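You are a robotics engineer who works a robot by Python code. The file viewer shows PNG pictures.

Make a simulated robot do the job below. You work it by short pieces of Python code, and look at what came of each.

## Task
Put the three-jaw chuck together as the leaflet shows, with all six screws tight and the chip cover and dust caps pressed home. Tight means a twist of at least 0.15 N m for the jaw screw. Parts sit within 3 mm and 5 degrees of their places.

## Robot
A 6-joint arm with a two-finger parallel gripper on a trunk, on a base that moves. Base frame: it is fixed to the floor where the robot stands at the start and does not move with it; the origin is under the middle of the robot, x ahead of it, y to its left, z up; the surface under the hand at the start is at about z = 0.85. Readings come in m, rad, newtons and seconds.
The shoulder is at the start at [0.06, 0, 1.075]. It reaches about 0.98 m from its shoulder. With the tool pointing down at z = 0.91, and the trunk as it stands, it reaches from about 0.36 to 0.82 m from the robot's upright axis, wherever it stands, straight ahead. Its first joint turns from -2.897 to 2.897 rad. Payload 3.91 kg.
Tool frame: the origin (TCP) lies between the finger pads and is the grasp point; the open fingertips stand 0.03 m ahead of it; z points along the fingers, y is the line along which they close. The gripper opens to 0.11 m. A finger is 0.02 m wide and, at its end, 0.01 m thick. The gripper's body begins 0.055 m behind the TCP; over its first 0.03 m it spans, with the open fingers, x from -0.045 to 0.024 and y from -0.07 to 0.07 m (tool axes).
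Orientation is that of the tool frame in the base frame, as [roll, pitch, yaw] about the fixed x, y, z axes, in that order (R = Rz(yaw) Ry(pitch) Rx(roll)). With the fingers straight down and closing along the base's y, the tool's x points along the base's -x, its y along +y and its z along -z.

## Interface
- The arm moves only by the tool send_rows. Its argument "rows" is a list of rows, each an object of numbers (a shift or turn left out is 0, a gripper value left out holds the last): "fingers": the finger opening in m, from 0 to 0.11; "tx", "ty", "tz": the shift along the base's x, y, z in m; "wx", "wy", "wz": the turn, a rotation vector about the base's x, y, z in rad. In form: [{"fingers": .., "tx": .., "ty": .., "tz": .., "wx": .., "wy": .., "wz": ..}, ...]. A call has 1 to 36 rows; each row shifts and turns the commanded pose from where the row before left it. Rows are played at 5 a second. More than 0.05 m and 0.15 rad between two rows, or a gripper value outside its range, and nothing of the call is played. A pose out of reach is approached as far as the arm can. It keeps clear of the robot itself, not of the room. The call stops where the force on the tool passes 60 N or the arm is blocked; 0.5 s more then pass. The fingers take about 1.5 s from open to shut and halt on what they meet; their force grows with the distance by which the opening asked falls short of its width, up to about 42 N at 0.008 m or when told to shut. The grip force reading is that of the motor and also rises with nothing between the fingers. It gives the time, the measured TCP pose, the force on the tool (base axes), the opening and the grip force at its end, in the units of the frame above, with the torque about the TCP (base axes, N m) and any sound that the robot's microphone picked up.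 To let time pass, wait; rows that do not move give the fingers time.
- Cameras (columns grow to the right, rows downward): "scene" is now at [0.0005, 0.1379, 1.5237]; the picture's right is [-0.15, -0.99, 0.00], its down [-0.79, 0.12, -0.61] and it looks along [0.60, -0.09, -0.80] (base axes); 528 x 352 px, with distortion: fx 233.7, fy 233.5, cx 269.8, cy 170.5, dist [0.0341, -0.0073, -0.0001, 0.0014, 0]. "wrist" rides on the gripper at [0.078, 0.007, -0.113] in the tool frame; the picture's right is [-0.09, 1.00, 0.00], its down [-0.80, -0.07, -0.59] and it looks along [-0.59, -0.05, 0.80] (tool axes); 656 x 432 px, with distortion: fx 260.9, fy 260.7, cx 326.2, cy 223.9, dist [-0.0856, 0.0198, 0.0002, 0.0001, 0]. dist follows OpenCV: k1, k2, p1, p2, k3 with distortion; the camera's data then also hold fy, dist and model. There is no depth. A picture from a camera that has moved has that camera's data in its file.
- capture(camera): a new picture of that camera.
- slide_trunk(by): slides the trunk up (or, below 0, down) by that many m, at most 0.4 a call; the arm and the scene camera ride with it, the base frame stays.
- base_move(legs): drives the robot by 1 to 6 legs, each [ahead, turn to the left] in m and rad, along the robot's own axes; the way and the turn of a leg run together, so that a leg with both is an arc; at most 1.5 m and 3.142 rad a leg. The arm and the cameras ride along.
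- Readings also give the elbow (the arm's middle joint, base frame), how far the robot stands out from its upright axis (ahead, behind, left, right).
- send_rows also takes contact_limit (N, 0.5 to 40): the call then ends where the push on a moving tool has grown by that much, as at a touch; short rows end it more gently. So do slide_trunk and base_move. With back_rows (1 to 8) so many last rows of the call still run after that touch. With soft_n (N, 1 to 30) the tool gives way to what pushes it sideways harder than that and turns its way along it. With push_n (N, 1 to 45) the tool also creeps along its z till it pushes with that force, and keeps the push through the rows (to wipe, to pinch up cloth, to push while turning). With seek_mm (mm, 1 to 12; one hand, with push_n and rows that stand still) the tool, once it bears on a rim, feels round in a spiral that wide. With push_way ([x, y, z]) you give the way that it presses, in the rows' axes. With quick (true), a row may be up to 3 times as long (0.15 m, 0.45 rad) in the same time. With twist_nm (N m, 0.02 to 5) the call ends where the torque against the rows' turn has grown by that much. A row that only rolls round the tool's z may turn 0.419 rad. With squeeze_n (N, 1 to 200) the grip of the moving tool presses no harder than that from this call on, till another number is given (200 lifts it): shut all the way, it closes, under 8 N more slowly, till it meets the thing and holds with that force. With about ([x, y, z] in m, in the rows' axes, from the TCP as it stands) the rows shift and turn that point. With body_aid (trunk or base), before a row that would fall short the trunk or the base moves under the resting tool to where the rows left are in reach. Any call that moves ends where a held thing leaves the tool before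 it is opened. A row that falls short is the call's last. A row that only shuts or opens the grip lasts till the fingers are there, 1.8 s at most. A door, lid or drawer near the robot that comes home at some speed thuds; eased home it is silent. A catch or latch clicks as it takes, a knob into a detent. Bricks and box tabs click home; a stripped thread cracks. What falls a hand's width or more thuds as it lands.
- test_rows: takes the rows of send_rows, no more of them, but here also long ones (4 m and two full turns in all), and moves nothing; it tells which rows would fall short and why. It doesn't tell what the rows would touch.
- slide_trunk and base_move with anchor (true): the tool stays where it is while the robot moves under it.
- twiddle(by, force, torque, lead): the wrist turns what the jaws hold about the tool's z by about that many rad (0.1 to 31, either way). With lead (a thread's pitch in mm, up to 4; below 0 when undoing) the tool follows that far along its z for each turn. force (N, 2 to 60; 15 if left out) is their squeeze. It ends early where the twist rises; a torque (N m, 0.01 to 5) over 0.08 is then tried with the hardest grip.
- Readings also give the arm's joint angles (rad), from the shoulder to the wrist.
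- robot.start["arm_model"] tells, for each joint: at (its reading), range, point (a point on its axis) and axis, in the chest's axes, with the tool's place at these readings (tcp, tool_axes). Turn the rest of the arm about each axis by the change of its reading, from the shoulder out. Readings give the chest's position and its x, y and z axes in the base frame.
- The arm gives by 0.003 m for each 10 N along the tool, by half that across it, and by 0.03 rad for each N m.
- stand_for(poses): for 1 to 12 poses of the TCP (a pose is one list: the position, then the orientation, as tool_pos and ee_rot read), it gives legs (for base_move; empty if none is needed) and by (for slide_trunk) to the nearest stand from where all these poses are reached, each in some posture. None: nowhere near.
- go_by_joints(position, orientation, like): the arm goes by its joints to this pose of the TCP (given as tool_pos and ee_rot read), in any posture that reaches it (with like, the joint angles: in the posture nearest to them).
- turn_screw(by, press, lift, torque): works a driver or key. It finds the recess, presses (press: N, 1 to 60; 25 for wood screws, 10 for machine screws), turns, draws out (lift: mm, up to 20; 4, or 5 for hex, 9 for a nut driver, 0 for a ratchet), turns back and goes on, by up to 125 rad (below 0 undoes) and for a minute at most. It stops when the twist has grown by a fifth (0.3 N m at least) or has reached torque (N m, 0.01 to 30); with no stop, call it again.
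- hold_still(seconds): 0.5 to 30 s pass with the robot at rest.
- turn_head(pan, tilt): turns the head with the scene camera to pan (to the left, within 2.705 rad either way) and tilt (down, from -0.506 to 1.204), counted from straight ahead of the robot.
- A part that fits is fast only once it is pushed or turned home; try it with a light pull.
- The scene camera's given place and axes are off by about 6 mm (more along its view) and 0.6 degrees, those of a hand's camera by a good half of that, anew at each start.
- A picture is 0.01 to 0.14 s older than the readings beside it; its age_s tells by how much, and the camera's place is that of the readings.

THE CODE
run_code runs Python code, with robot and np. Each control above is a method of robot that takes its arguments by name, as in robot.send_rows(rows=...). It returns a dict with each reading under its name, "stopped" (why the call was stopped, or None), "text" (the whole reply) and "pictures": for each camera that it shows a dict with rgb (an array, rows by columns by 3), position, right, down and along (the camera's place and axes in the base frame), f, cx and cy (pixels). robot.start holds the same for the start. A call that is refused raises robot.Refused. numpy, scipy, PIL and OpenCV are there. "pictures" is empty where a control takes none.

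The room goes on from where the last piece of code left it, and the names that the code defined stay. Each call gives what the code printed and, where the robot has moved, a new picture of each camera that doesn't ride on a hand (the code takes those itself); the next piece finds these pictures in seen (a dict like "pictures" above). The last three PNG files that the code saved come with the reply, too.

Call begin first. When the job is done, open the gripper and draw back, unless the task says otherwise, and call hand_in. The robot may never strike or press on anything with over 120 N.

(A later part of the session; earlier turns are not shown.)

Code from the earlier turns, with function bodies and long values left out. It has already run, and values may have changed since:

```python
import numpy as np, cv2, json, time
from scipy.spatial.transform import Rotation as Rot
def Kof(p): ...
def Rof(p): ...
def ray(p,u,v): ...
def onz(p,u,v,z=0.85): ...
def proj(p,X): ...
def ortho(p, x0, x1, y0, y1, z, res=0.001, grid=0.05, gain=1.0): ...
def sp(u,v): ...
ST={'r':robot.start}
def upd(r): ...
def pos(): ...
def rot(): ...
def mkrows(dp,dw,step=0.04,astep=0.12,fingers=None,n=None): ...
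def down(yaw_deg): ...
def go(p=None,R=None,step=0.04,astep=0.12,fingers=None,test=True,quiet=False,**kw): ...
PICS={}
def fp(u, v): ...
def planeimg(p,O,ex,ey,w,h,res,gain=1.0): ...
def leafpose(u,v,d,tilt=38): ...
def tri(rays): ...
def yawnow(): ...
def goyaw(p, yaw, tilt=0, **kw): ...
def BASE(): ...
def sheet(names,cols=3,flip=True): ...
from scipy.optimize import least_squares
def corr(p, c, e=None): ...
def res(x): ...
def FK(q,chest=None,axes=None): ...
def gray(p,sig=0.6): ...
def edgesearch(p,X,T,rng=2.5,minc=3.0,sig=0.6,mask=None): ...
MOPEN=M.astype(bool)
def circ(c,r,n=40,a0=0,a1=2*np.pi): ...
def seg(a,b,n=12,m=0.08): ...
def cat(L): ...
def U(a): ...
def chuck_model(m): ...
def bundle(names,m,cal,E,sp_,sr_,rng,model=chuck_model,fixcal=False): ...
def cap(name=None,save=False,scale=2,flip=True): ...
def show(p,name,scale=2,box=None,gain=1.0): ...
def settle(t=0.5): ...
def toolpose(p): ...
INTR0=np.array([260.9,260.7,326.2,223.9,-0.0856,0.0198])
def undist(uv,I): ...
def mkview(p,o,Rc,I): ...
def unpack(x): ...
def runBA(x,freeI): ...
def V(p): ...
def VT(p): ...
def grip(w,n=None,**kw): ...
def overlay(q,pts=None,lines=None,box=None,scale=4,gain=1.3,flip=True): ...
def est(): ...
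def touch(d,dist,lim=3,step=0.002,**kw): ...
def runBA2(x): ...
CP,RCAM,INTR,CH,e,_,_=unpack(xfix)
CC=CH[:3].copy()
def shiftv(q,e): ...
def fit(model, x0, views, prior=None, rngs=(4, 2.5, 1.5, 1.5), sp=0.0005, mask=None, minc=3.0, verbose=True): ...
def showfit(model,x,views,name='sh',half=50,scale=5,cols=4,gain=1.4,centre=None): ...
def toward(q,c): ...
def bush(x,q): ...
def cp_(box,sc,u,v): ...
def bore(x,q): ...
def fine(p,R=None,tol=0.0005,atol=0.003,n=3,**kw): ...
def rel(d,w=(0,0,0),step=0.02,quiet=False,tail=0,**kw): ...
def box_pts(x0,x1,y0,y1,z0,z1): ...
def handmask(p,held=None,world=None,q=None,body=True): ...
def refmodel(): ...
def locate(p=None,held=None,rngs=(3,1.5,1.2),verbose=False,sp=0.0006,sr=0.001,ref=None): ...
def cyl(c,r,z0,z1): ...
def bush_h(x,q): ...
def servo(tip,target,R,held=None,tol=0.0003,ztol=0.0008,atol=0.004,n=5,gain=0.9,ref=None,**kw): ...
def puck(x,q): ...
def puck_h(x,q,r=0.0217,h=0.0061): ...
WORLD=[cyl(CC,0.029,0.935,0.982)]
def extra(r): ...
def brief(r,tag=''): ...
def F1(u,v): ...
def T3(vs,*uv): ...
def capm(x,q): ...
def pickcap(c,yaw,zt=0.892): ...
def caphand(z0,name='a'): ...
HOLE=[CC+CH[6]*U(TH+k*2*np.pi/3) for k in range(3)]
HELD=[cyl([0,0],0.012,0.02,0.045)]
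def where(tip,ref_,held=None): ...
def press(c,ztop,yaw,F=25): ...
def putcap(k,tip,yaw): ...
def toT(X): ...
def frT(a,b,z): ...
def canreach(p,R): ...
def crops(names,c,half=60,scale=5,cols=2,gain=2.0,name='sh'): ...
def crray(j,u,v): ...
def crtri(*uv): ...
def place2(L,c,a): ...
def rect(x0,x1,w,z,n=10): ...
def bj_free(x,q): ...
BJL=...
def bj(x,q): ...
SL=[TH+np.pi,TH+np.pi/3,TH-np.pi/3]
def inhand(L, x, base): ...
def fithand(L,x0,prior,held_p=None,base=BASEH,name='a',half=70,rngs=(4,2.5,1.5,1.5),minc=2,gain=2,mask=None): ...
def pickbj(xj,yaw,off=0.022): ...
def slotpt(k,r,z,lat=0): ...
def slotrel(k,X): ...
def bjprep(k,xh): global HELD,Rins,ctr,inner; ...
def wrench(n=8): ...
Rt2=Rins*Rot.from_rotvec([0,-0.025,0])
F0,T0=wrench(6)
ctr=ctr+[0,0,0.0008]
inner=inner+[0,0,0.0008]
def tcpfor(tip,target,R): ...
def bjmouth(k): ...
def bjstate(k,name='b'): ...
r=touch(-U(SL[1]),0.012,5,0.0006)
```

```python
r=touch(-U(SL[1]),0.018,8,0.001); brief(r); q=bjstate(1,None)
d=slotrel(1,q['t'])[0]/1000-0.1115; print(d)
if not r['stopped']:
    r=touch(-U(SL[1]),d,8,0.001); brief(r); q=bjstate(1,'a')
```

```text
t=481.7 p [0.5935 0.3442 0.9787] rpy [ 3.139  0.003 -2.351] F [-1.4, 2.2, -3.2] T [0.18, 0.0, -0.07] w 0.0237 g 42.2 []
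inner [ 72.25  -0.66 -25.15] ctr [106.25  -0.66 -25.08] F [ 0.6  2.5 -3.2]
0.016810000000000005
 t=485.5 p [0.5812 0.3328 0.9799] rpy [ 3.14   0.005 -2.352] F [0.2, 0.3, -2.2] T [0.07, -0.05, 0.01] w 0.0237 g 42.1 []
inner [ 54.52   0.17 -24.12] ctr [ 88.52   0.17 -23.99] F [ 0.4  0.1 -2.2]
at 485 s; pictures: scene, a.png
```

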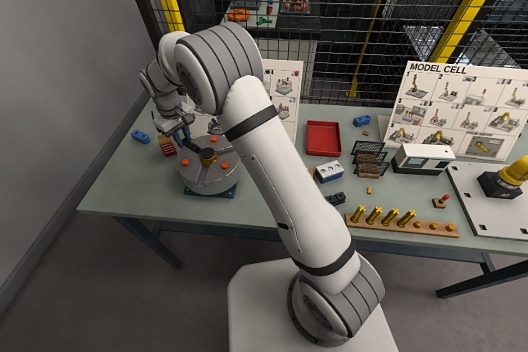

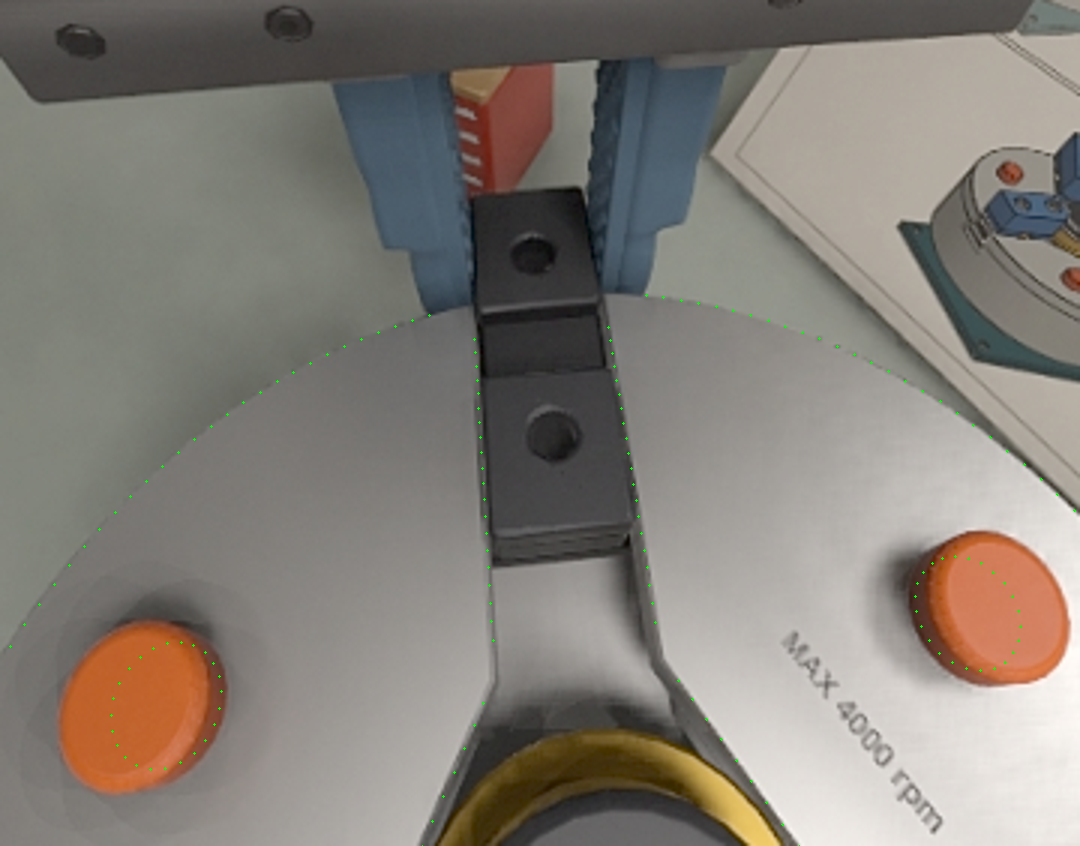

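```python
def bjpush(k):
    r=grip(0.04); brief(r)
    rel(0.03*U(SL[k]),quiet=True,step=0.015); grip(0.0)
    ft=np.array([0.01,0,0.03])
    q=servo(ft,slotpt(k,0.128,0.9505),down(np.degrees(SL[k])),None,tol=0.001,n=3,atol=0.008)
    r=touch(-U(SL[k]),0.022,8,0.001); brief(r); q=locate(); print(slotrel(k,q['t']+q['Rt']@ft))
    if not r['stopped']:
        q=servo(ft,slotpt(k,slotrel(k,q['t']+q['Rt']@ft)[0]/1000-0.001,0.9505),down(np.degrees(SL[k])),None,tol=0.0012,n=1,atol=0.01)
        r=touch(-U(SL[k]),0.016,8,0.0007); brief(r); q=locate(); print(slotrel(k,q['t']+q['Rt']@ft))
    rel(0.008*U(SL[k]),quiet=True,step=0.004); rel([0,0,0.05],quiet=True); grip(0.11)
    go(slotpt(k,0.07,1.04),quiet=True); settle(); p=cap('slot%d'%k); q=locate(p,verbose=True)
    c=slotpt(k,0.0625,0.961); xx,vv=fit(bj,[c[0],c[1],0.961,SL[k]],[q],prior=[.005,.005,.001,.02],sp=1e-6,minc=2,mask=handmask(p)); showfit(bj,xx,vv,'b',half=90,scale=5,gain=1.6)
    print('jaw',slotrel(k,xx[:3]),np.degrees(xx[3]-SL[k])); return xx
JP={}
JP[1]=bjpush(1)
```

```text
t=486.4 p [0.5814 0.3328 0.9775] rpy [-3.14   0.002 -2.35 ] F [-0.1, -0.8, 0.4] T [0.0, -0.01, -0.03] w 0.0399 g 0.1 ['mean force: [-0.36, 0.22, -0.34]']
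servo off mm [-0.26  0.14  0.44] mrad [1.5 0.5 2.9] it 2 F [0.5, -0.2, -0.2]
 t=494.6 p [0.586  0.3357 0.9815] rpy [ 3.139  0.002 -2.349] F [-0.7, 0.2, -0.2] T [-0.01, 0.01, -0.01] w 0.0002 g 32.9 []
[105.98   0.14  -8.19]
servo off mm [ 0.39  0.26 -0.23] mrad [ 1.6 -0.8  2.2] it 1 F [0.6, 0.1, 1.2]
 t=499.8 p [0.5778 0.3279 0.9808] rpy [-3.141  0.011 -2.351] F [2.8, 1.3, 0.5] T [0.04, -0.02, -0.02] w 0.0002 g 32.5 ["stopped in row 21: the force on the tool changed by as much as was asked; the commanded pose now lies on the row's line, as far along as the tool got"]
[95.19 -0.81 -9.86]
locate e [ 0.2179 -0.0412 -0.1182 -0.8801 -0.6315 -0.3235] n 147 cost/pt 0.14
fit [0.5474 0.2969 0.9603 0.7935] n [81] cost/pt 0.25
jaw [62.29 -0.12  0.29] 0.15973978862026478
at 505 s; pictures: scene, b.png
```

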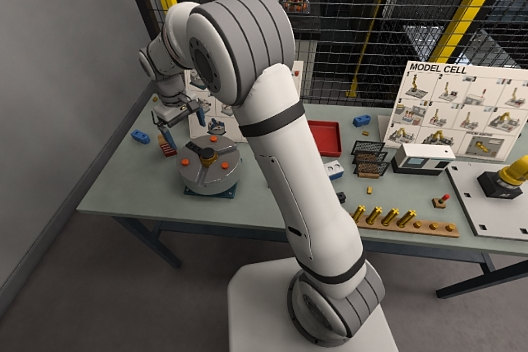

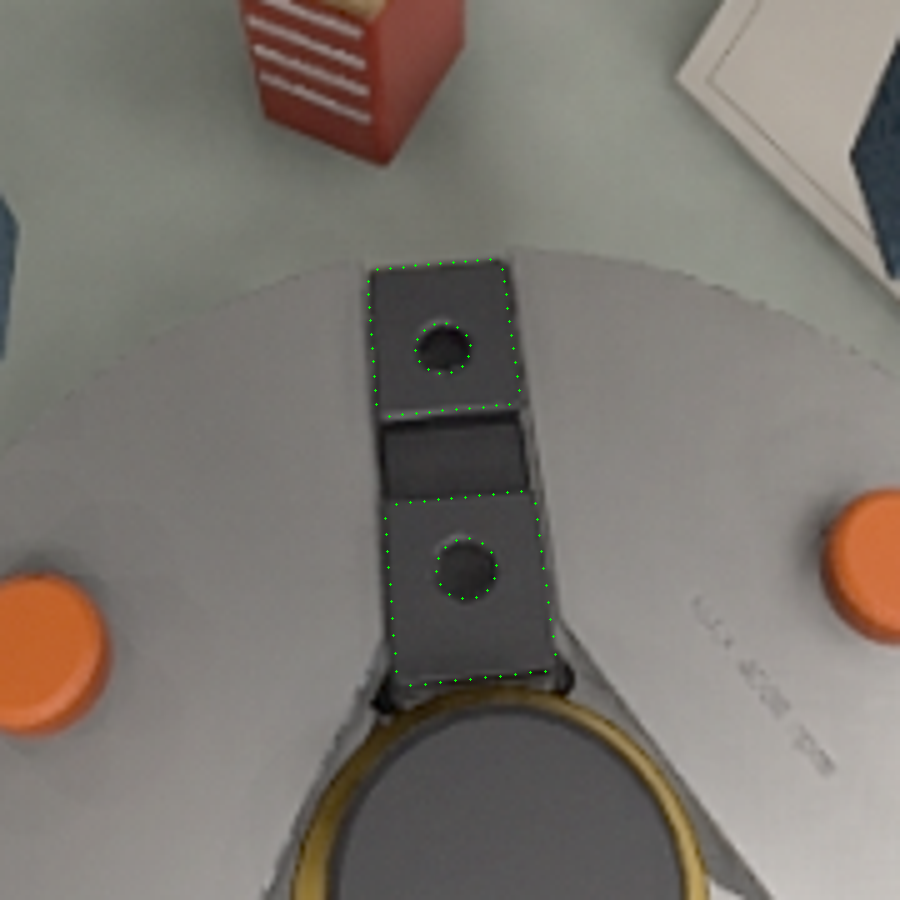

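```python
RV=[]
for i,(y,z) in enumerate([(45,1.06),(120,1.07),(-14,1.06),(-90,1.07)]):
    goyaw(np.r_[CC[:2]+0.02*U(np.radians(y))[:2],z],y,quiet=True); settle(); p=cap('M%d'%i); RV.append(locate(p,verbose=True))
PK=[]
for c,r_,z1,z2 in [(CC,0.0217,0.9795,0.9735)]+[(h,0.0102,0.9695,0.962) for h in HOLE]:
    xk,vv=fit(puck,[c[0],c[1],z1,r_,z2],RV,sp=0.0001,rngs=(2,1.5,1.5),prior=[.002]*5,mask=MOPEN); PK.append(xk); print((xk[:2]-c[:2])*1000)
showfit(puck,PK[0],RV,'a',half=40,scale=5)
goyaw([0.42,0.0,1.05],-14,quiet=True)
for i,(P,y) in enumerate([((0.375,-0.06,0.99),-14),((0.375,-0.07,0.99),70),((0.375,-0.09,0.99),-100)]):
    goyaw(P,y,quiet=True); settle(); cap('N%d'%i)
sheet(['N0','N1','N2'],2).save('sh.png')
```

```text
locate e [ 0.0657 -0.721   0.0521 -0.5748  0.1672 -0.2473] n 198 cost/pt 0.15
locate e [-0.9981 -0.1241  0.1671 -0.5684  0.7669 -1.1651] n 209 cost/pt 0.14
locate e [ 0.0603 -1.0255  0.9153 -0.8049  0.1115 -0.9107] n 222 cost/pt 0.09
locate e [ 0.8099 -0.4773  0.9418 -0.4421 -0.1372 -0.1379] n 221 cost/pt 0.08
fit [0.5031 0.2521 0.9794 0.0218 0.975 ] n [41, 43, 37, 40] cost/pt 0.15
[-0.3467 -0.5937]
fit [0.573  0.2346 0.9696 0.0102 0.9617] n [46, 46, 46, 46] cost/pt 0.08
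[0.1919 0.0203]
fit [0.4843 0.3222 0.9695 0.0102 0.9625] n [35, 45, 46, 46] cost/pt 0.06
[-0.2182  0.3004]
fit [0.4528 0.2019 0.97   0.0104 0.9625] n [36, 46, 46, 46] cost/pt 0.07
[-0.1521  0.1514]
at 530 s; pictures: scene, a.png, sh.png
```

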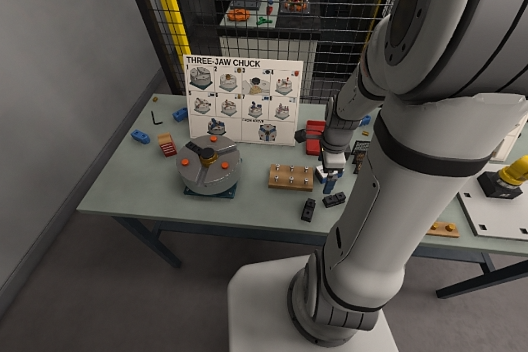

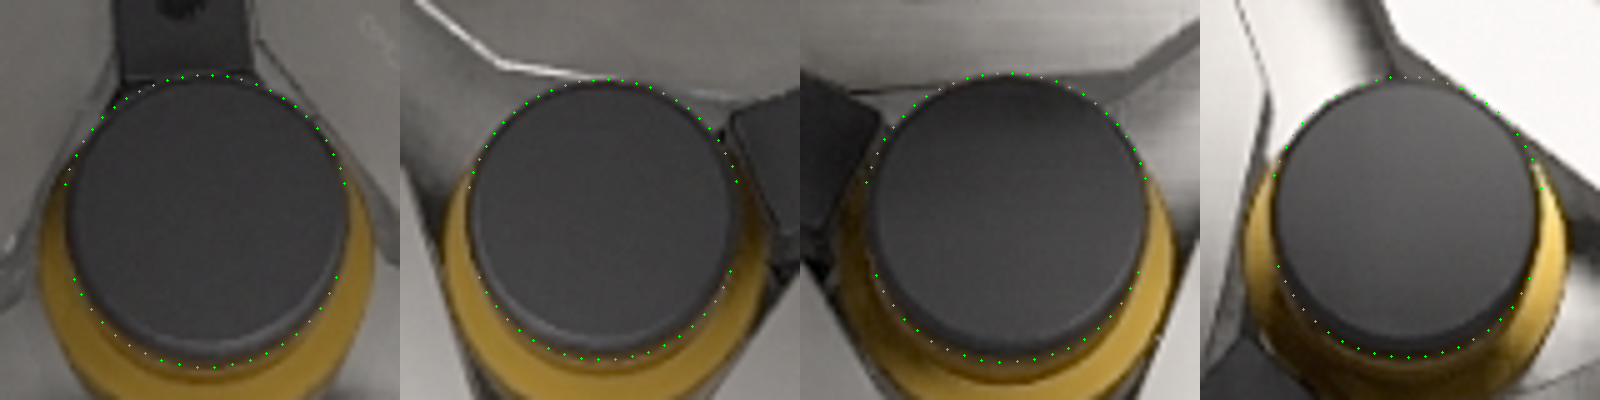

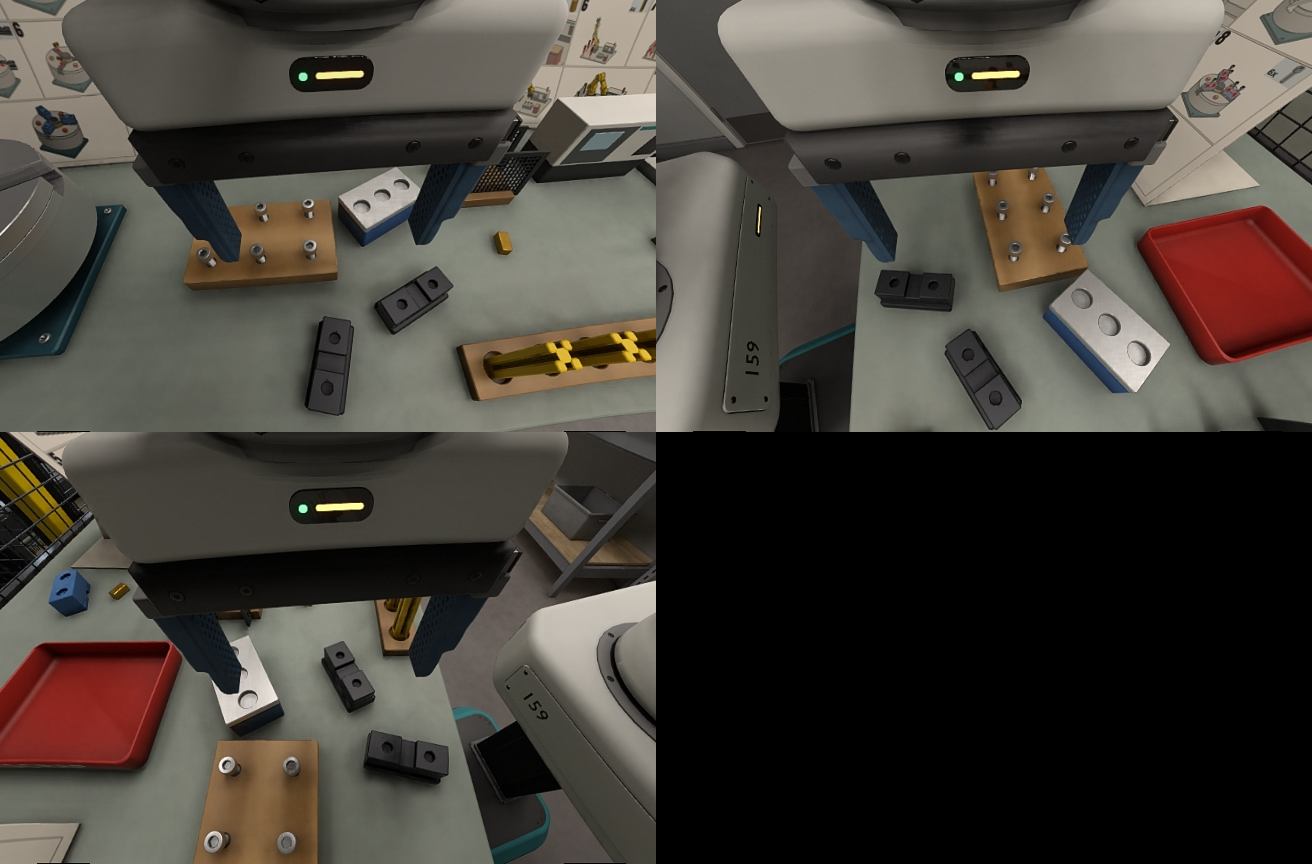

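```python
TALL=[]
def chuck_noholes():
    cx,cy,z,th,R,rh,Rh,w,d=CH; c=np.array([cx,cy,z]); L=[]
    for k in range(3):
        a=th+k*2*np.pi/3; L.append(circ(c,R,70,a-0.88,a+0.88)); pts=[]
        for sg in(-1,1):
            b=a+sg*np.pi/3; s0=(d-w*np.sin(np.pi/3))/0.5
            P0=c+s0*U(b)-sg*w*U(b+np.pi/2); P1=c+0.096*U(b)-sg*w*U(b+np.pi/2); pts.append(P0)
            if not any(abs(np.sin((b-SL[j])/2))<0.01 for j in JP): L.append(seg(P0,P1,24))
        L.append(seg(pts[0],pts[1],14))
    return cat(L)
refmodel=chuck_noholes
def locate(p=None,held=None,rngs=(3,1.5,1.2),verbose=False,sp=0.0006,sr=0.001,ref=None):
    p=cap() if p is None else p; gray(p); q0=V(p); X1,T1=refmodel(); mk1=handmask(p,held,WORLD+TALL,q0); mk2=handmask(p,held,TALL,q0); e=np.zeros(6)
    X2,T2=cat([puck(k_,q0) for k_ in PK]); X=np.vstack([X1,X2])
    def view(e):
        Rt=Rot.from_rotvec(e[3:]).as_matrix()@q0['Rt']; t=q0['t']+e[:3]; q=mkview(p,t+Rt@CP,Rt@RCAM,INTR0); q['t']=t; q['Rt']=Rt; return q
    for rng in rngs:
        A=edgesearch(view(e),X1,T1,rng,4.0,mask=mk1); B=edgesearch(view(e),X2,T2,rng,4.0,mask=mk2)
        uv,nn,ok=[np.concatenate([A[i],B[i]]) for i in range(3)]; c=0.35*max(1,rng/1.5)
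        def f(e):
            r=((proj(view(e),X[ok])-uv[ok])*nn[ok]).sum(1); return np.r_[np.sign(r)*np.sqrt(np.log1p((r/c)**2))*0.6,e[:3]/sp,e[3:]/sr]
        s=least_squares(f,e,x_scale=0.001); e=s.x
    if verbose: print('locate e',e*1000,'n',ok.sum(),'cost/pt %.2f'%(s.cost/max(1,ok.sum())))
    q=view(e); q['used']=X[ok]; return q
vs=[V(PICS['N%d'%i]) for i in range(3)]
def fitbj(vs,A,B,name):
    h1,_=T3(vs,*A); h2,_=T3(vs,*B); c=(h1+h2)/2; a=np.arctan2(*(h1-h2)[1::-1])
    x_,vv=fit(bj,[c[0],c[1],0.8766,a],vs,prior=[.01,.01,.0003,.1],minc=2); showfit(bj,x_,vv,name,half=55,scale=5,gain=2); print(np.degrees(x_[3])); return x_
xj2=fitbj(vs,[(334,338),(933,285),(387,747)],[(327,386),(894,283),(429,756)],'a')
xj3=fitbj(vs,[(433,284),(995,399),(340,654)],[(402,303),(967,355),(356,682)],'b')
for x_ in (xj2,xj3):
    for ya in (x_[3],x_[3]+np.pi):
        c=x_[:2]+0.022*U(ya)[:2]; ya_=(np.degrees(ya)+180)%360-180
        print(c,ya_,robot.stand_for(poses=[[c[0],c[1],0.893]+list(down(ya_).as_euler('xyz'))])['text'])
```

```text
fit [ 0.3155 -0.0406  0.8769 -0.5066] n [107, 105, 102] cost/pt 0.15
-29.028218081944818
fit [ 0.3398 -0.1322  0.8767 -1.4031] n [101, 105, 106] cost/pt 0.18
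-80.39462525929206
[ 0.3347 -0.0513] -29.02821808194483 legs: []
by: -0.1
[ 0.2962 -0.0299] 150.97178191805517 legs: [[-0.075, 0.0]]
by: 0.0
[ 0.3435 -0.1539] -80.39462525929206 legs: []
by: 0.0
[ 0.3362 -0.1105] 99.60537474070793 legs: []
by: 0.0
at 530 s; pictures: scene, a.png, b.png
```

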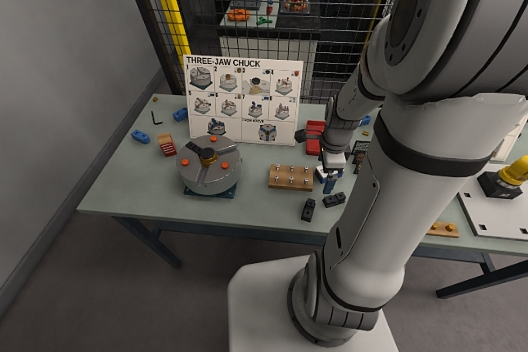

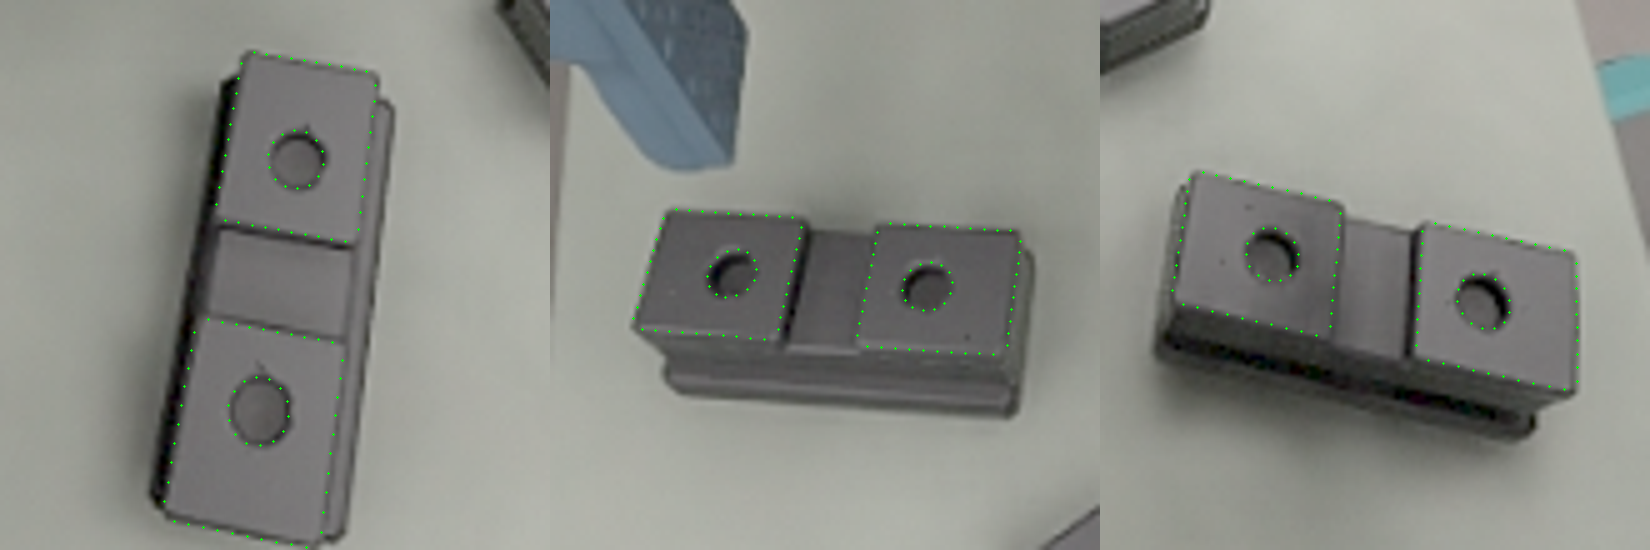

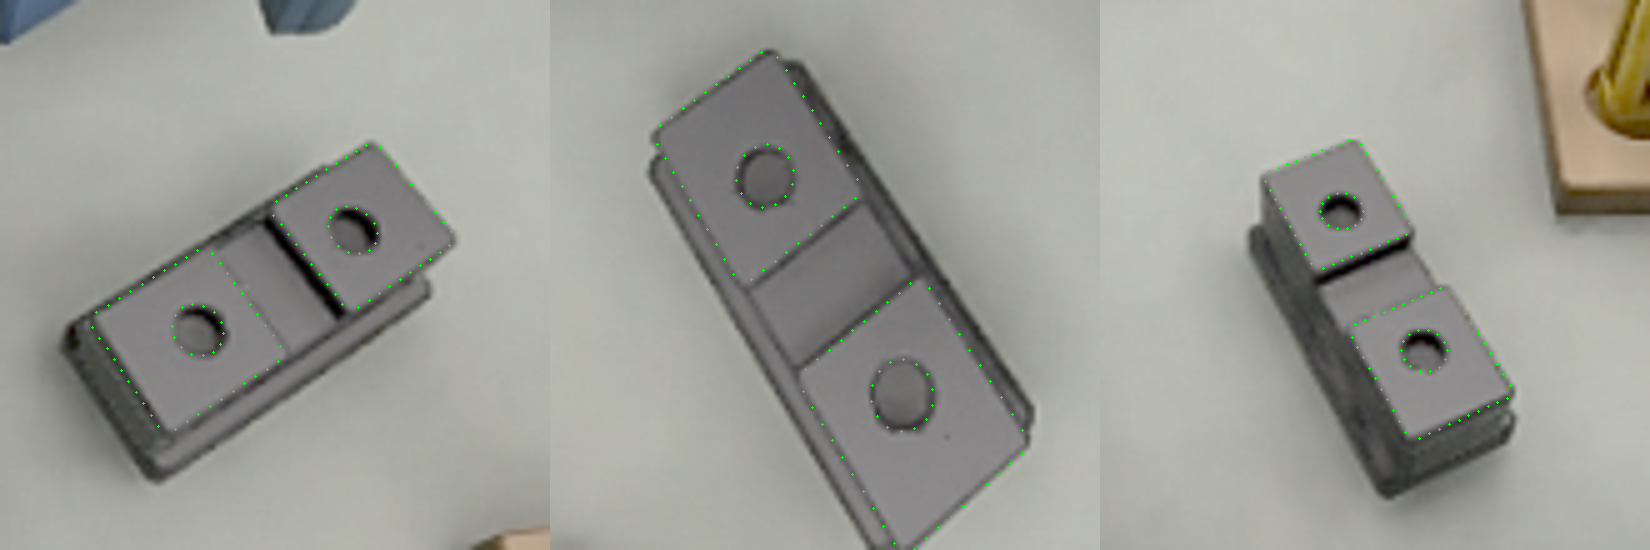

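```python
z0=pickbj(xj3,np.degrees(xj3[3]))
xh=fithand(BJL,[0.022,-0.0003,z0-0.8766,0,0,0],[.003,.001,.001,.003,.003,.005])
go([0.40,-0.1,1.0],quiet=True)
q=bjprep(2,xh)
```

```text
fine err mm [-0.3039  0.8214 -0.5892] mrad [-1.9559  0.53    1.9471] it 2
 t=534.9 p [ 0.3431 -0.1532  0.8926] rpy [ 3.139 -0.005  1.742] F [1.3, -0.9, 1.1] T [0.03, 0.0, -0.05] w 0.0238 g 41.6 ['mean force: [-0.08, 0.13, 0.27]']
 t=536.7 p [ 0.3428 -0.1531  0.9143] rpy [3.14  0.001 1.741] F [0.0, 0.2, -2.9] T [-0.09, -0.01, -0.01] w 0.0238 g 41.7 ['mean force: [0.0, -0.49, -3.96]']
fit [ 0.0218 -0.0003  0.0151  0.0001 -0.0003 -0.0002] n [74] cost/pt 0.29
servo off mm [ 0.17 -0.27 -0.32] mrad [-2.  -1.1 -2.2] it 3 F [-0.2, 1.0, -4.1]
 t=545.2 p [0.5293 0.1592 1.0027] rpy [3.141 0.    1.837] F [-0.4, 1.4, -4.8] T [-0.09, -0.03, -0.04] w 0.0238 g 42.2 ['mean force: [-0.04, 0.1, -3.89]']
 t=548.6 p [0.5301 0.1585 1.0036] rpy [3.141 0.    1.837] F [-0.5, -0.8, -4.4] T [-0.05, -0.02, 0.0] w 0.0238 g 42.2 ['mean force: [-0.15, -0.33, -3.44]']
locate e [-0.2625 -0.1183  0.0407 -0.4792 -0.1846 -0.421 ] n 208 cost/pt 0.08
ctr [75.95  0.38  1.56] inner [41.95  0.42  1.5 ]
at 549 s; pictures: scene, a.png, b.png
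```

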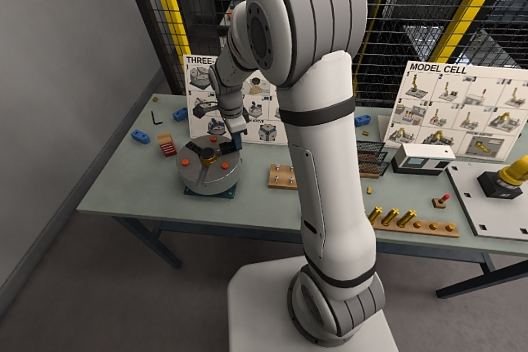

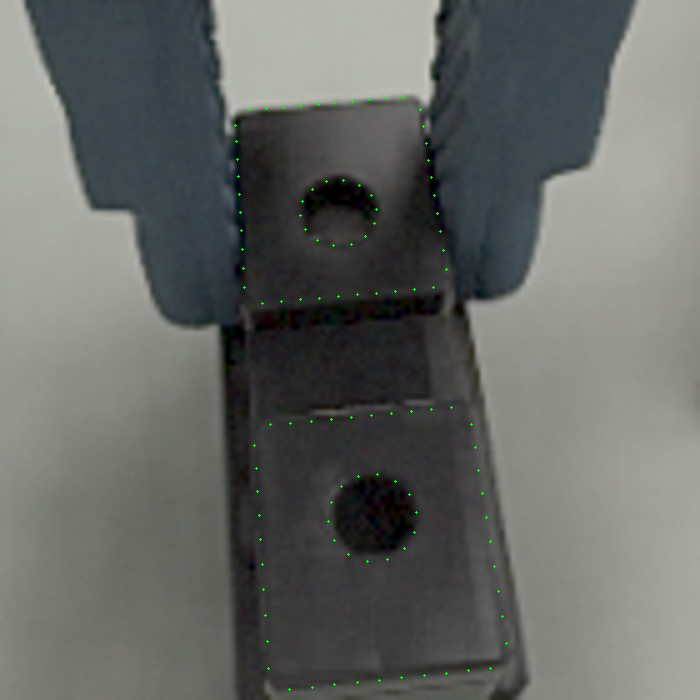

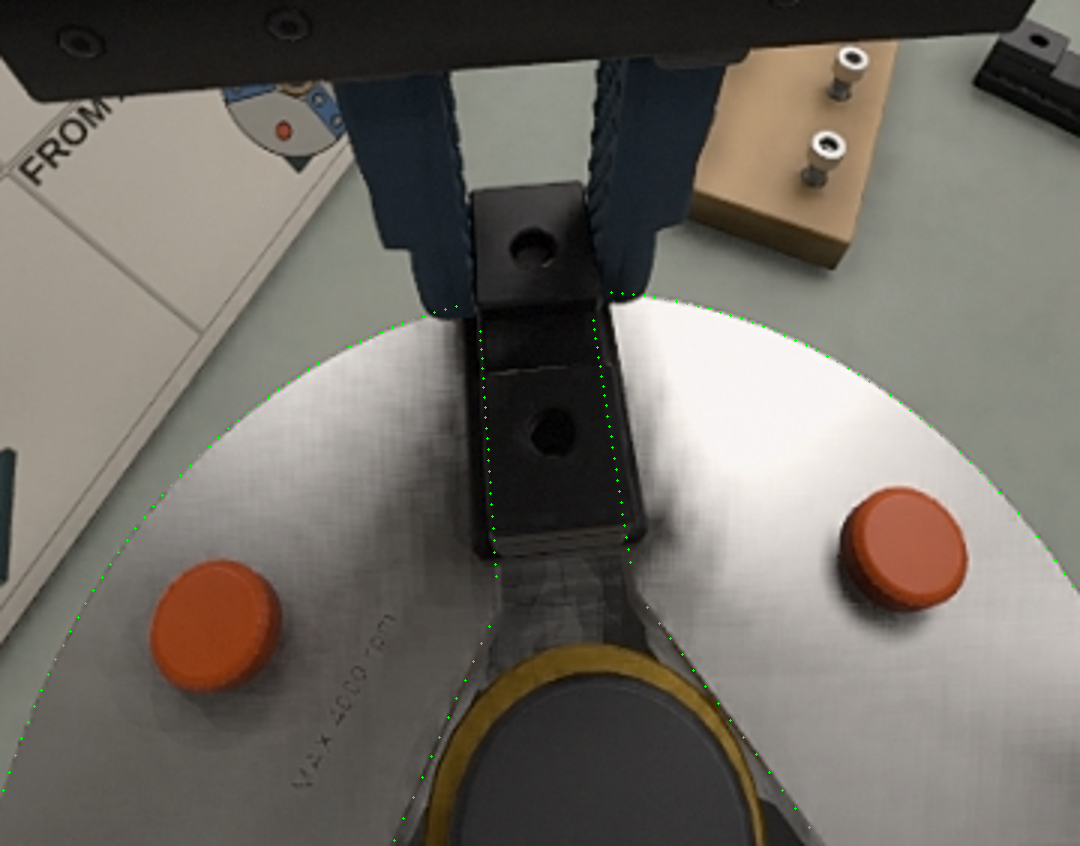

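```python
def bjheight(k):
    global ctr,inner
    zs=[]
    for i in range(3):
        rel([0,0,-0.0007],quiet=True,tail=2); q=locate(held=HELD); z=slotrel(k,q['t']+q['Rt']@ctr)[2]; F=ST['r']['mean force'][2]; print(z,F)
        if F>-3.0: zs.append(z)
    dz=np.mean(zs)/1000; ctr=ctr+[0,0,dz]; inner=inner+[0,0,dz]; rel([0,0,0.01],quiet=True)
def bjmouth(k):
    go(tcpfor(inner,slotpt(k,0.11,0.968),Rins),Rins,quiet=True,step=0.02)
    go(tcpfor(inner,slotpt(k,0.108,0.936),Rins),Rins,quiet=True,step=0.01)
    return servo(inner,slotpt(k,0.102,0.9351),Rins,HELD,tol=0.0005,ztol=0.0003,n=10,atol=0.004,gain=0.7)
def bjslide(k):
    r=touch(-U(SL[k]),0.012,5,0.0006); brief(r); q=bjstate(k)
    if r['stopped']: return False
    r=touch(-U(SL[k]),0.018,8,0.001); brief(r); q=bjstate(k,None)
    if r['stopped']: return False
    d=slotrel(k,q['t'])[0]/1000-0.112
    r=touch(-U(SL[k]),d,8,0.001); brief(r); q=bjstate(k)
    return not r['stopped']
bjheight(2); bjmouth(2); ok=bjslide(2); print(ok)
```

```text
1.33 -3.1
1.11 0.09
1.07 0.08
servo off mm [ 0.18 -0.19  0.21] mrad [1.5 1.8 1.1] it 8 F [-0.1, -0.6, -4.1]
 t=560.9 p [0.5463 0.1039 0.978 ] rpy [-3.141 -0.003  1.837] F [-0.1, -1.2, -4.2] T [-0.12, -0.05, -0.04] w 0.0238 g 42.0 ["stopped in row 9: the force on the tool changed by as much as was asked; the commanded pose now lies on the row's line, as far along as the tool got"]
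inner [ 98.97   1.19 -24.63] ctr [132.97   1.11 -24.72] F [ 1.1 -0.4 -4.2]
False
at 561 s; pictures: scene, b.png
```

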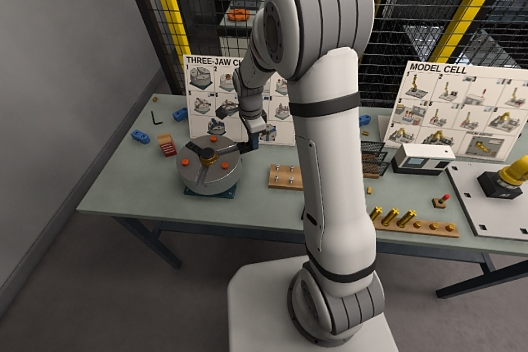

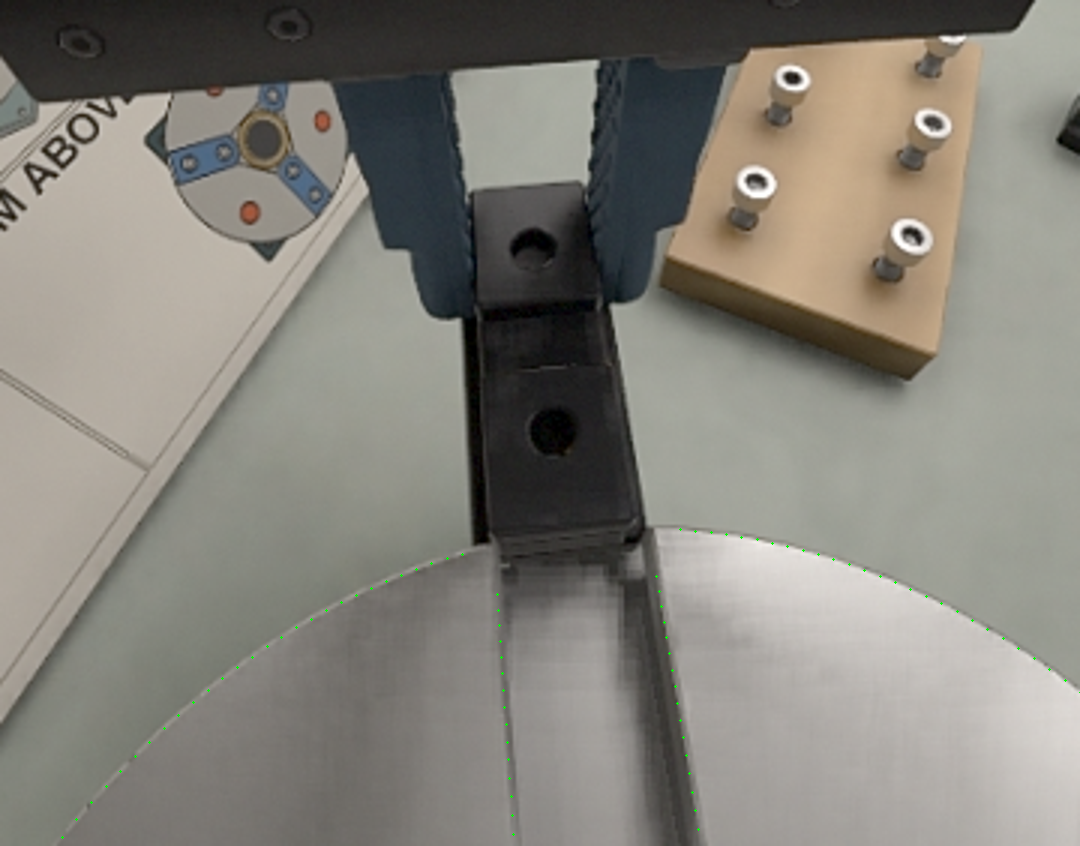

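```python
def bjretry(k):
    for t_ in range(3):
        servo(inner,slotpt(k,0.1,0.9351),Rins,HELD,tol=0.0005,ztol=0.0004,n=6,atol=0.004,gain=0.7)
        r=touch(-U(SL[k]),0.005,5,0.0006); brief(r); q=bjstate(k)
        if not r['stopped']: return True
    return False
if bjretry(2):
    r=touch(-U(SL[2]),0.02,8,0.001); brief(r); q=bjstate(2,None)
    if not r['stopped']:
        r=touch(-U(SL[2]),slotrel(2,q['t'])[0]/1000-0.112,8,0.001); brief(r); q=bjstate(2)
```

```text
servo off mm [ 0.03 -0.48 -0.94] mrad [1.4 2.5 0.3] it 6 F [-0.1, -0.4, -4.4]
 t=566.2 p [0.5436 0.1063 0.978 ] rpy [-3.141 -0.005  1.837] F [-0.2, -0.8, -2.0] T [0.02, -0.04, -0.02] w 0.0238 g 41.8 []
inner [ 96.25  -0.2  -25.83] ctr [130.25  -0.2  -25.97] F [ 0.7 -0.4 -2. ]
 t=570.4 p [0.5387 0.1272 0.9771] rpy [-3.141 -0.005  1.839] F [-0.2, 0.1, -4.6] T [-0.1, -0.03, -0.02] w 0.0238 g 41.6 []
inner [ 74.84   0.21 -24.88] ctr [108.84   0.22 -24.98] F [-0.1 -0.2 -4.6]
 t=574.5 p [0.5327 0.1457 0.978 ] rpy [-3.141 -0.005  1.837] F [0.7, -0.1, -2.1] T [-0.01, -0.04, 0.01] w 0.0238 g 42.4 []
inner [ 55.55  -0.31 -24.87] ctr [ 89.55  -0.38 -25.  ] F [ 0.3  0.6 -2.1]
at 575 s; pictures: scene, b.png
```

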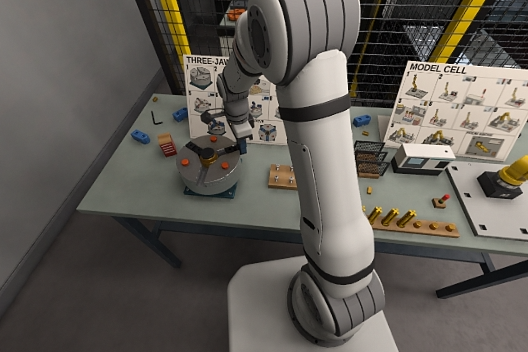

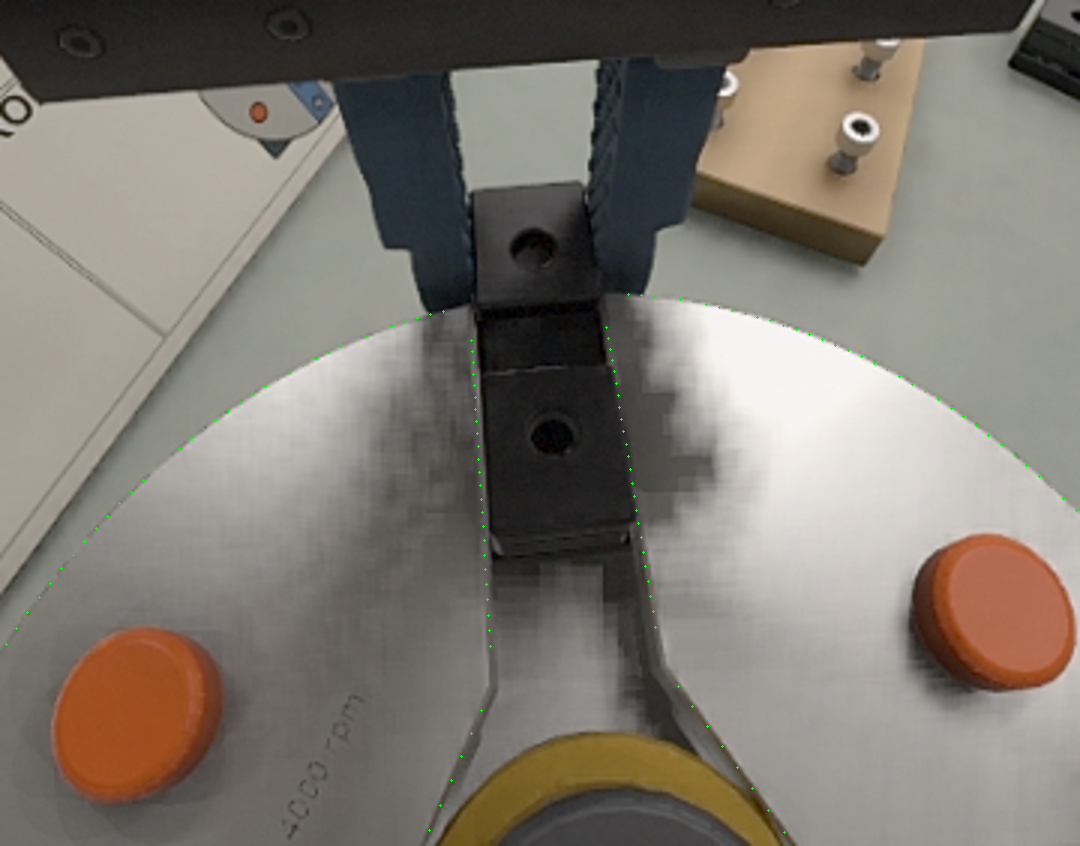

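```python
JP[2]=bjpush(2)
goyaw([0.42,0.0,1.03],-29,quiet=True,fingers=0.044)
c=xj2[:2]+0.022*U(xj2[3])[:2]
print(canreach([c[0],c[1],0.893],down(-29)))
print(canreach([c[0],c[1],0.95],down(-29)))
print(canreach(tcpfor(inner,slotpt(0,0.11,0.935),down(165.3)),down(130)))
print(robot.stand_for(poses=[list(tcpfor(inner,slotpt(0,0.11,0.935),down(165.3)))+list(down(165.3).as_euler('xyz'))])['text'])
```

```text
t=575.7 p [0.5328 0.1459 0.9777] rpy [-3.141 -0.005  1.837] F [0.2, 0.4, -0.4] T [-0.01, -0.01, 0.04] w 0.04 g 0.0 ['mean force: [0.45, -0.11, -0.49]']
servo off mm [-0.35  0.51 -0.32] mrad [ 3.3  1.1 -1.6] it 2 F [-0.9, 0.1, -0.2]
 t=584.0 p [0.5341 0.1429 0.9802] rpy [-3.141 -0.004  1.837] F [-0.2, -1.4, 1.5] T [-0.04, -0.03, 0.0] w 0.0 g 32.4 []
[105.17   0.17  -9.49]
servo off mm [ 0.43 -0.91 -0.03] mrad [ 2.1  0.7 -2.3] it 0 F [-0.2, -1.4, 1.5]
 t=588.3 p [0.5318 0.1515 0.9802] rpy [3.141 0.003 1.839] F [0.8, -1.0, 0.0] T [-0.02, -0.01, -0.01] w 0.0 g 32.5 ["stopped in row 18: the force on the tool changed by as much as was asked; the commanded pose now lies on the row's line, as far along as the tool got"]
[95.2   0.15 -9.07]
locate e [ 0.3278  0.7561  0.6899 -0.1345 -0.1486 -0.4194] n 315 cost/pt 0.09
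fit [ 0.5194  0.1929  0.9612 -1.3186] n [83] cost/pt 0.25
jaw [61.94 -0.46  1.21] -0.8551358648204986
would fall short: row 6 (row 6: joint 3 at its end (1 is at the shoulder); short by 0.018 m and 0.0 rad; the last pose is in reach with the trunk moved by -0.05 m; with body_aid the robot looks for a place from which the rows are in reach)
every row is in reach
every row is in reach
legs: []
by: 0.0
at 596 s; pictures: scene, b.png
```

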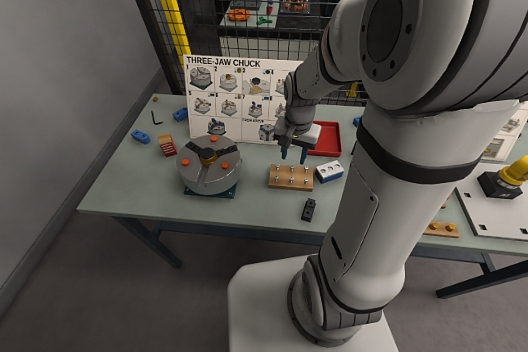

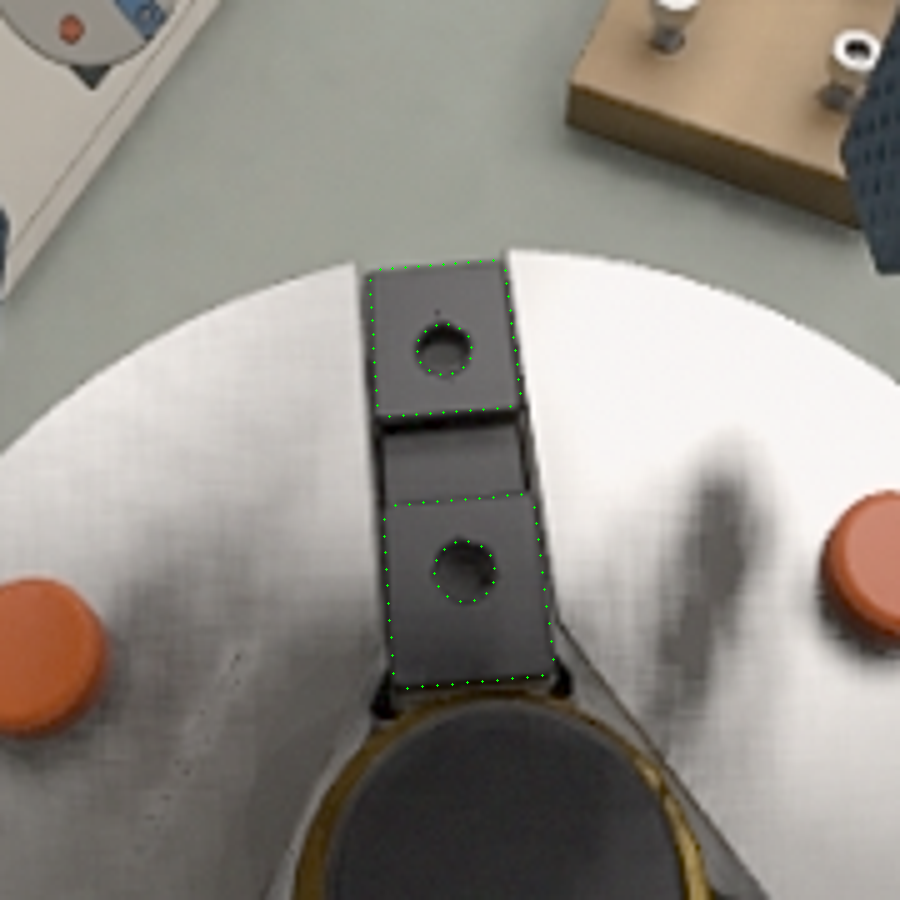

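```python
go([0.42,0.0,1.08],quiet=True)
r=upd(robot.slide_trunk(by=-0.07)); brief(r); print(r['chest position'])
print(canreach([c[0],c[1],0.891],down(-29)))
z0=pickbj(xj2,np.degrees(xj2[3]))
xh=fithand(BJL,[0.022,-0.0003,z0-0.8766,0,0,0],[.003,.001,.001,.003,.003,.005])
go([0.40,-0.02,1.0],quiet=True)
r=upd(robot.slide_trunk(by=0.07)); brief(r); print(r['chest position'])
```

```text
t=598.0 p [0.4227 0.0009 1.011 ] rpy [ 3.136 -0.001  2.632] F [0.3, -0.8, -1.1] T [0.02, 0.03, 0.02] w 0.0434 g 0.0 []
[0.0003, 0.0004, 1.0059]
every row is in reach
fine err mm [ 0.1933 -0.8259 -0.3468] mrad [ 3.8811 -0.0169  6.3273] it 2
 t=604.1 p [ 0.3362 -0.0503  0.8923] rpy [3.139 0.    2.641] F [-0.5, 0.0, -1.4] T [-0.02, -0.06, -0.03] w 0.0241 g 42.0 ['mean force: [-0.1, -0.09, -0.36]']
 t=606.5 p [ 0.3366 -0.0508  0.912 ] rpy [3.139 0.    2.641] F [1.2, -0.7, -4.6] T [-0.03, -0.06, 0.01] w 0.0241 g 41.6 ['mean force: [-0.02, 0.24, -4.1]']
fit [ 0.0228 -0.0001  0.0143  0.     -0.0006  0.0025] n [79] cost/pt 0.24
 t=609.0 p [ 0.4014 -0.0182  1.0701] rpy [3.139 0.    2.641] F [-0.7, -0.2, -3.5] T [-0.06, -0.08, 0.02] w 0.0241 g 42.3 []
[-0.0007, -0.0002, 1.0729]
at 609 s; pictures: scene, a.png
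```

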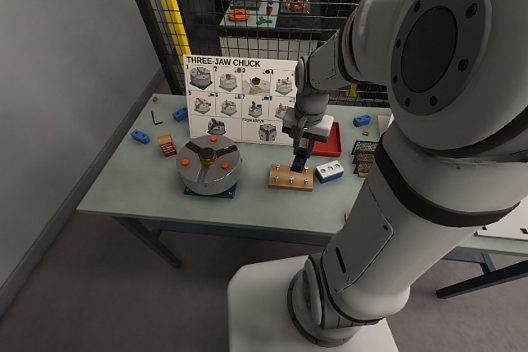

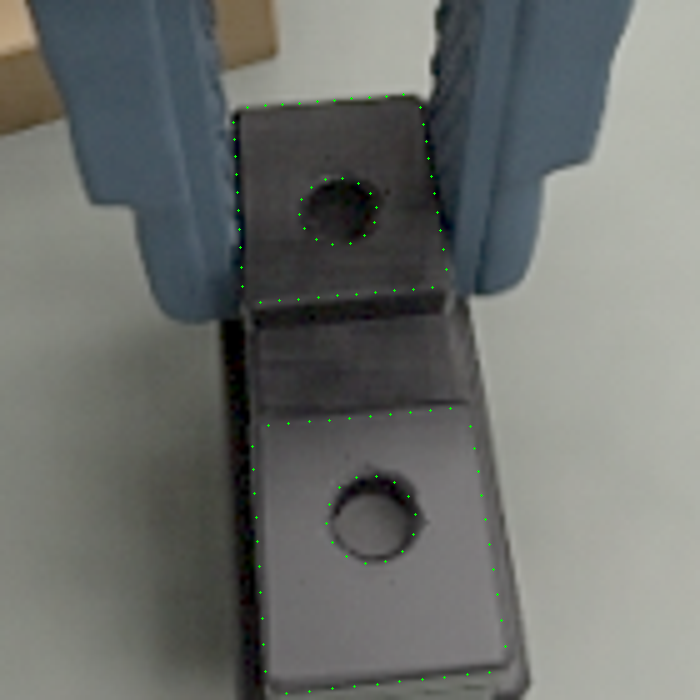

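```python
xh[1]=-0.0003; xh[5]=0
goyaw([0.43,0.15,1.07],60,quiet=True)
q=bjprep(0,xh); bjheight(0); bjmouth(0)
if bjretry(0):
    r=touch(-U(SL[0]),0.02,8,0.001); brief(r); q=bjstate(0,None)
    if not r['stopped']:
        r=touch(-U(SL[0]),slotrel(0,q['t'])[0]/1000-0.112,8,0.001); brief(r); q=bjstate(0)
```

```text
servo off mm [ 0.71 -0.29  0.11] mrad [ 0.4  0.9 -2.8] it 2 F [-0.6, 0.7, -4.0]
 t=618.9 p [0.4077 0.2782 1.0041] rpy [-3.141  0.001 -0.259] F [0.5, -1.2, -4.3] T [-0.01, 0.07, -0.01] w 0.0241 g 42.3 ['mean force: [-0.1, -0.04, -3.96]']
 t=623.0 p [0.408  0.2785 1.0013] rpy [ 3.141 -0.001 -0.259] F [-0.6, -0.2, -2.9] T [-0.01, 0.0, -0.01] w 0.0241 g 42.1 ['mean force: [0.05, -0.08, -2.39]']
locate e [ 0.2581 -0.2792 -0.1052 -0.3666  0.0968 -0.155 ] n 192 cost/pt 0.07
ctr [75.02 -0.58  0.58] inner [41.02 -0.5   0.63]
0.59 -2.8
0.51 -0.44
0.5 3.2
servo off mm [0.   0.21 0.02] mrad [-0.3 -2.7 -2.7] it 2 F [-0.3, 0.5, -5.4]
servo off mm [0.64 0.97 0.09] mrad [-0.6 -2.7  4.9] it 6 F [-0.6, 0.3, -3.8]
 t=635.1 p [0.3559 0.2914 0.9763] rpy [ 3.141 -0.004 -0.252] F [-1.2, -1.0, -2.4] T [-0.04, 0.04, -0.03] w 0.0241 g 41.8 []
inner [ 95.23  -0.89 -24.68] ctr [129.23  -0.76 -24.82] F [ 0.9  1.3 -2.4]
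 t=639.5 p [0.3761 0.2873 0.9768] rpy [-3.141 -0.004 -0.25 ] F [-0.5, 0.0, -2.1] T [-0.02, 0.0, 0.03] w 0.0241 g 42.0 []
inner [ 74.63  -0.07 -24.27] ctr [108.63   0.12 -24.4 ] F [ 0.5  0.1 -2.1]
 t=643.8 p [0.3936 0.2823 0.9775] rpy [ 3.141 -0.002 -0.253] F [0.1, -0.8, -3.2] T [0.03, 0.08, -0.01] w 0.0241 g 42.9 []
inner [ 56.02  -0.65 -24.88] ctr [ 90.02  -0.53 -24.95] F [-0.3  0.7 -3.2]
at 644 s; pictures: scene, b.png
```

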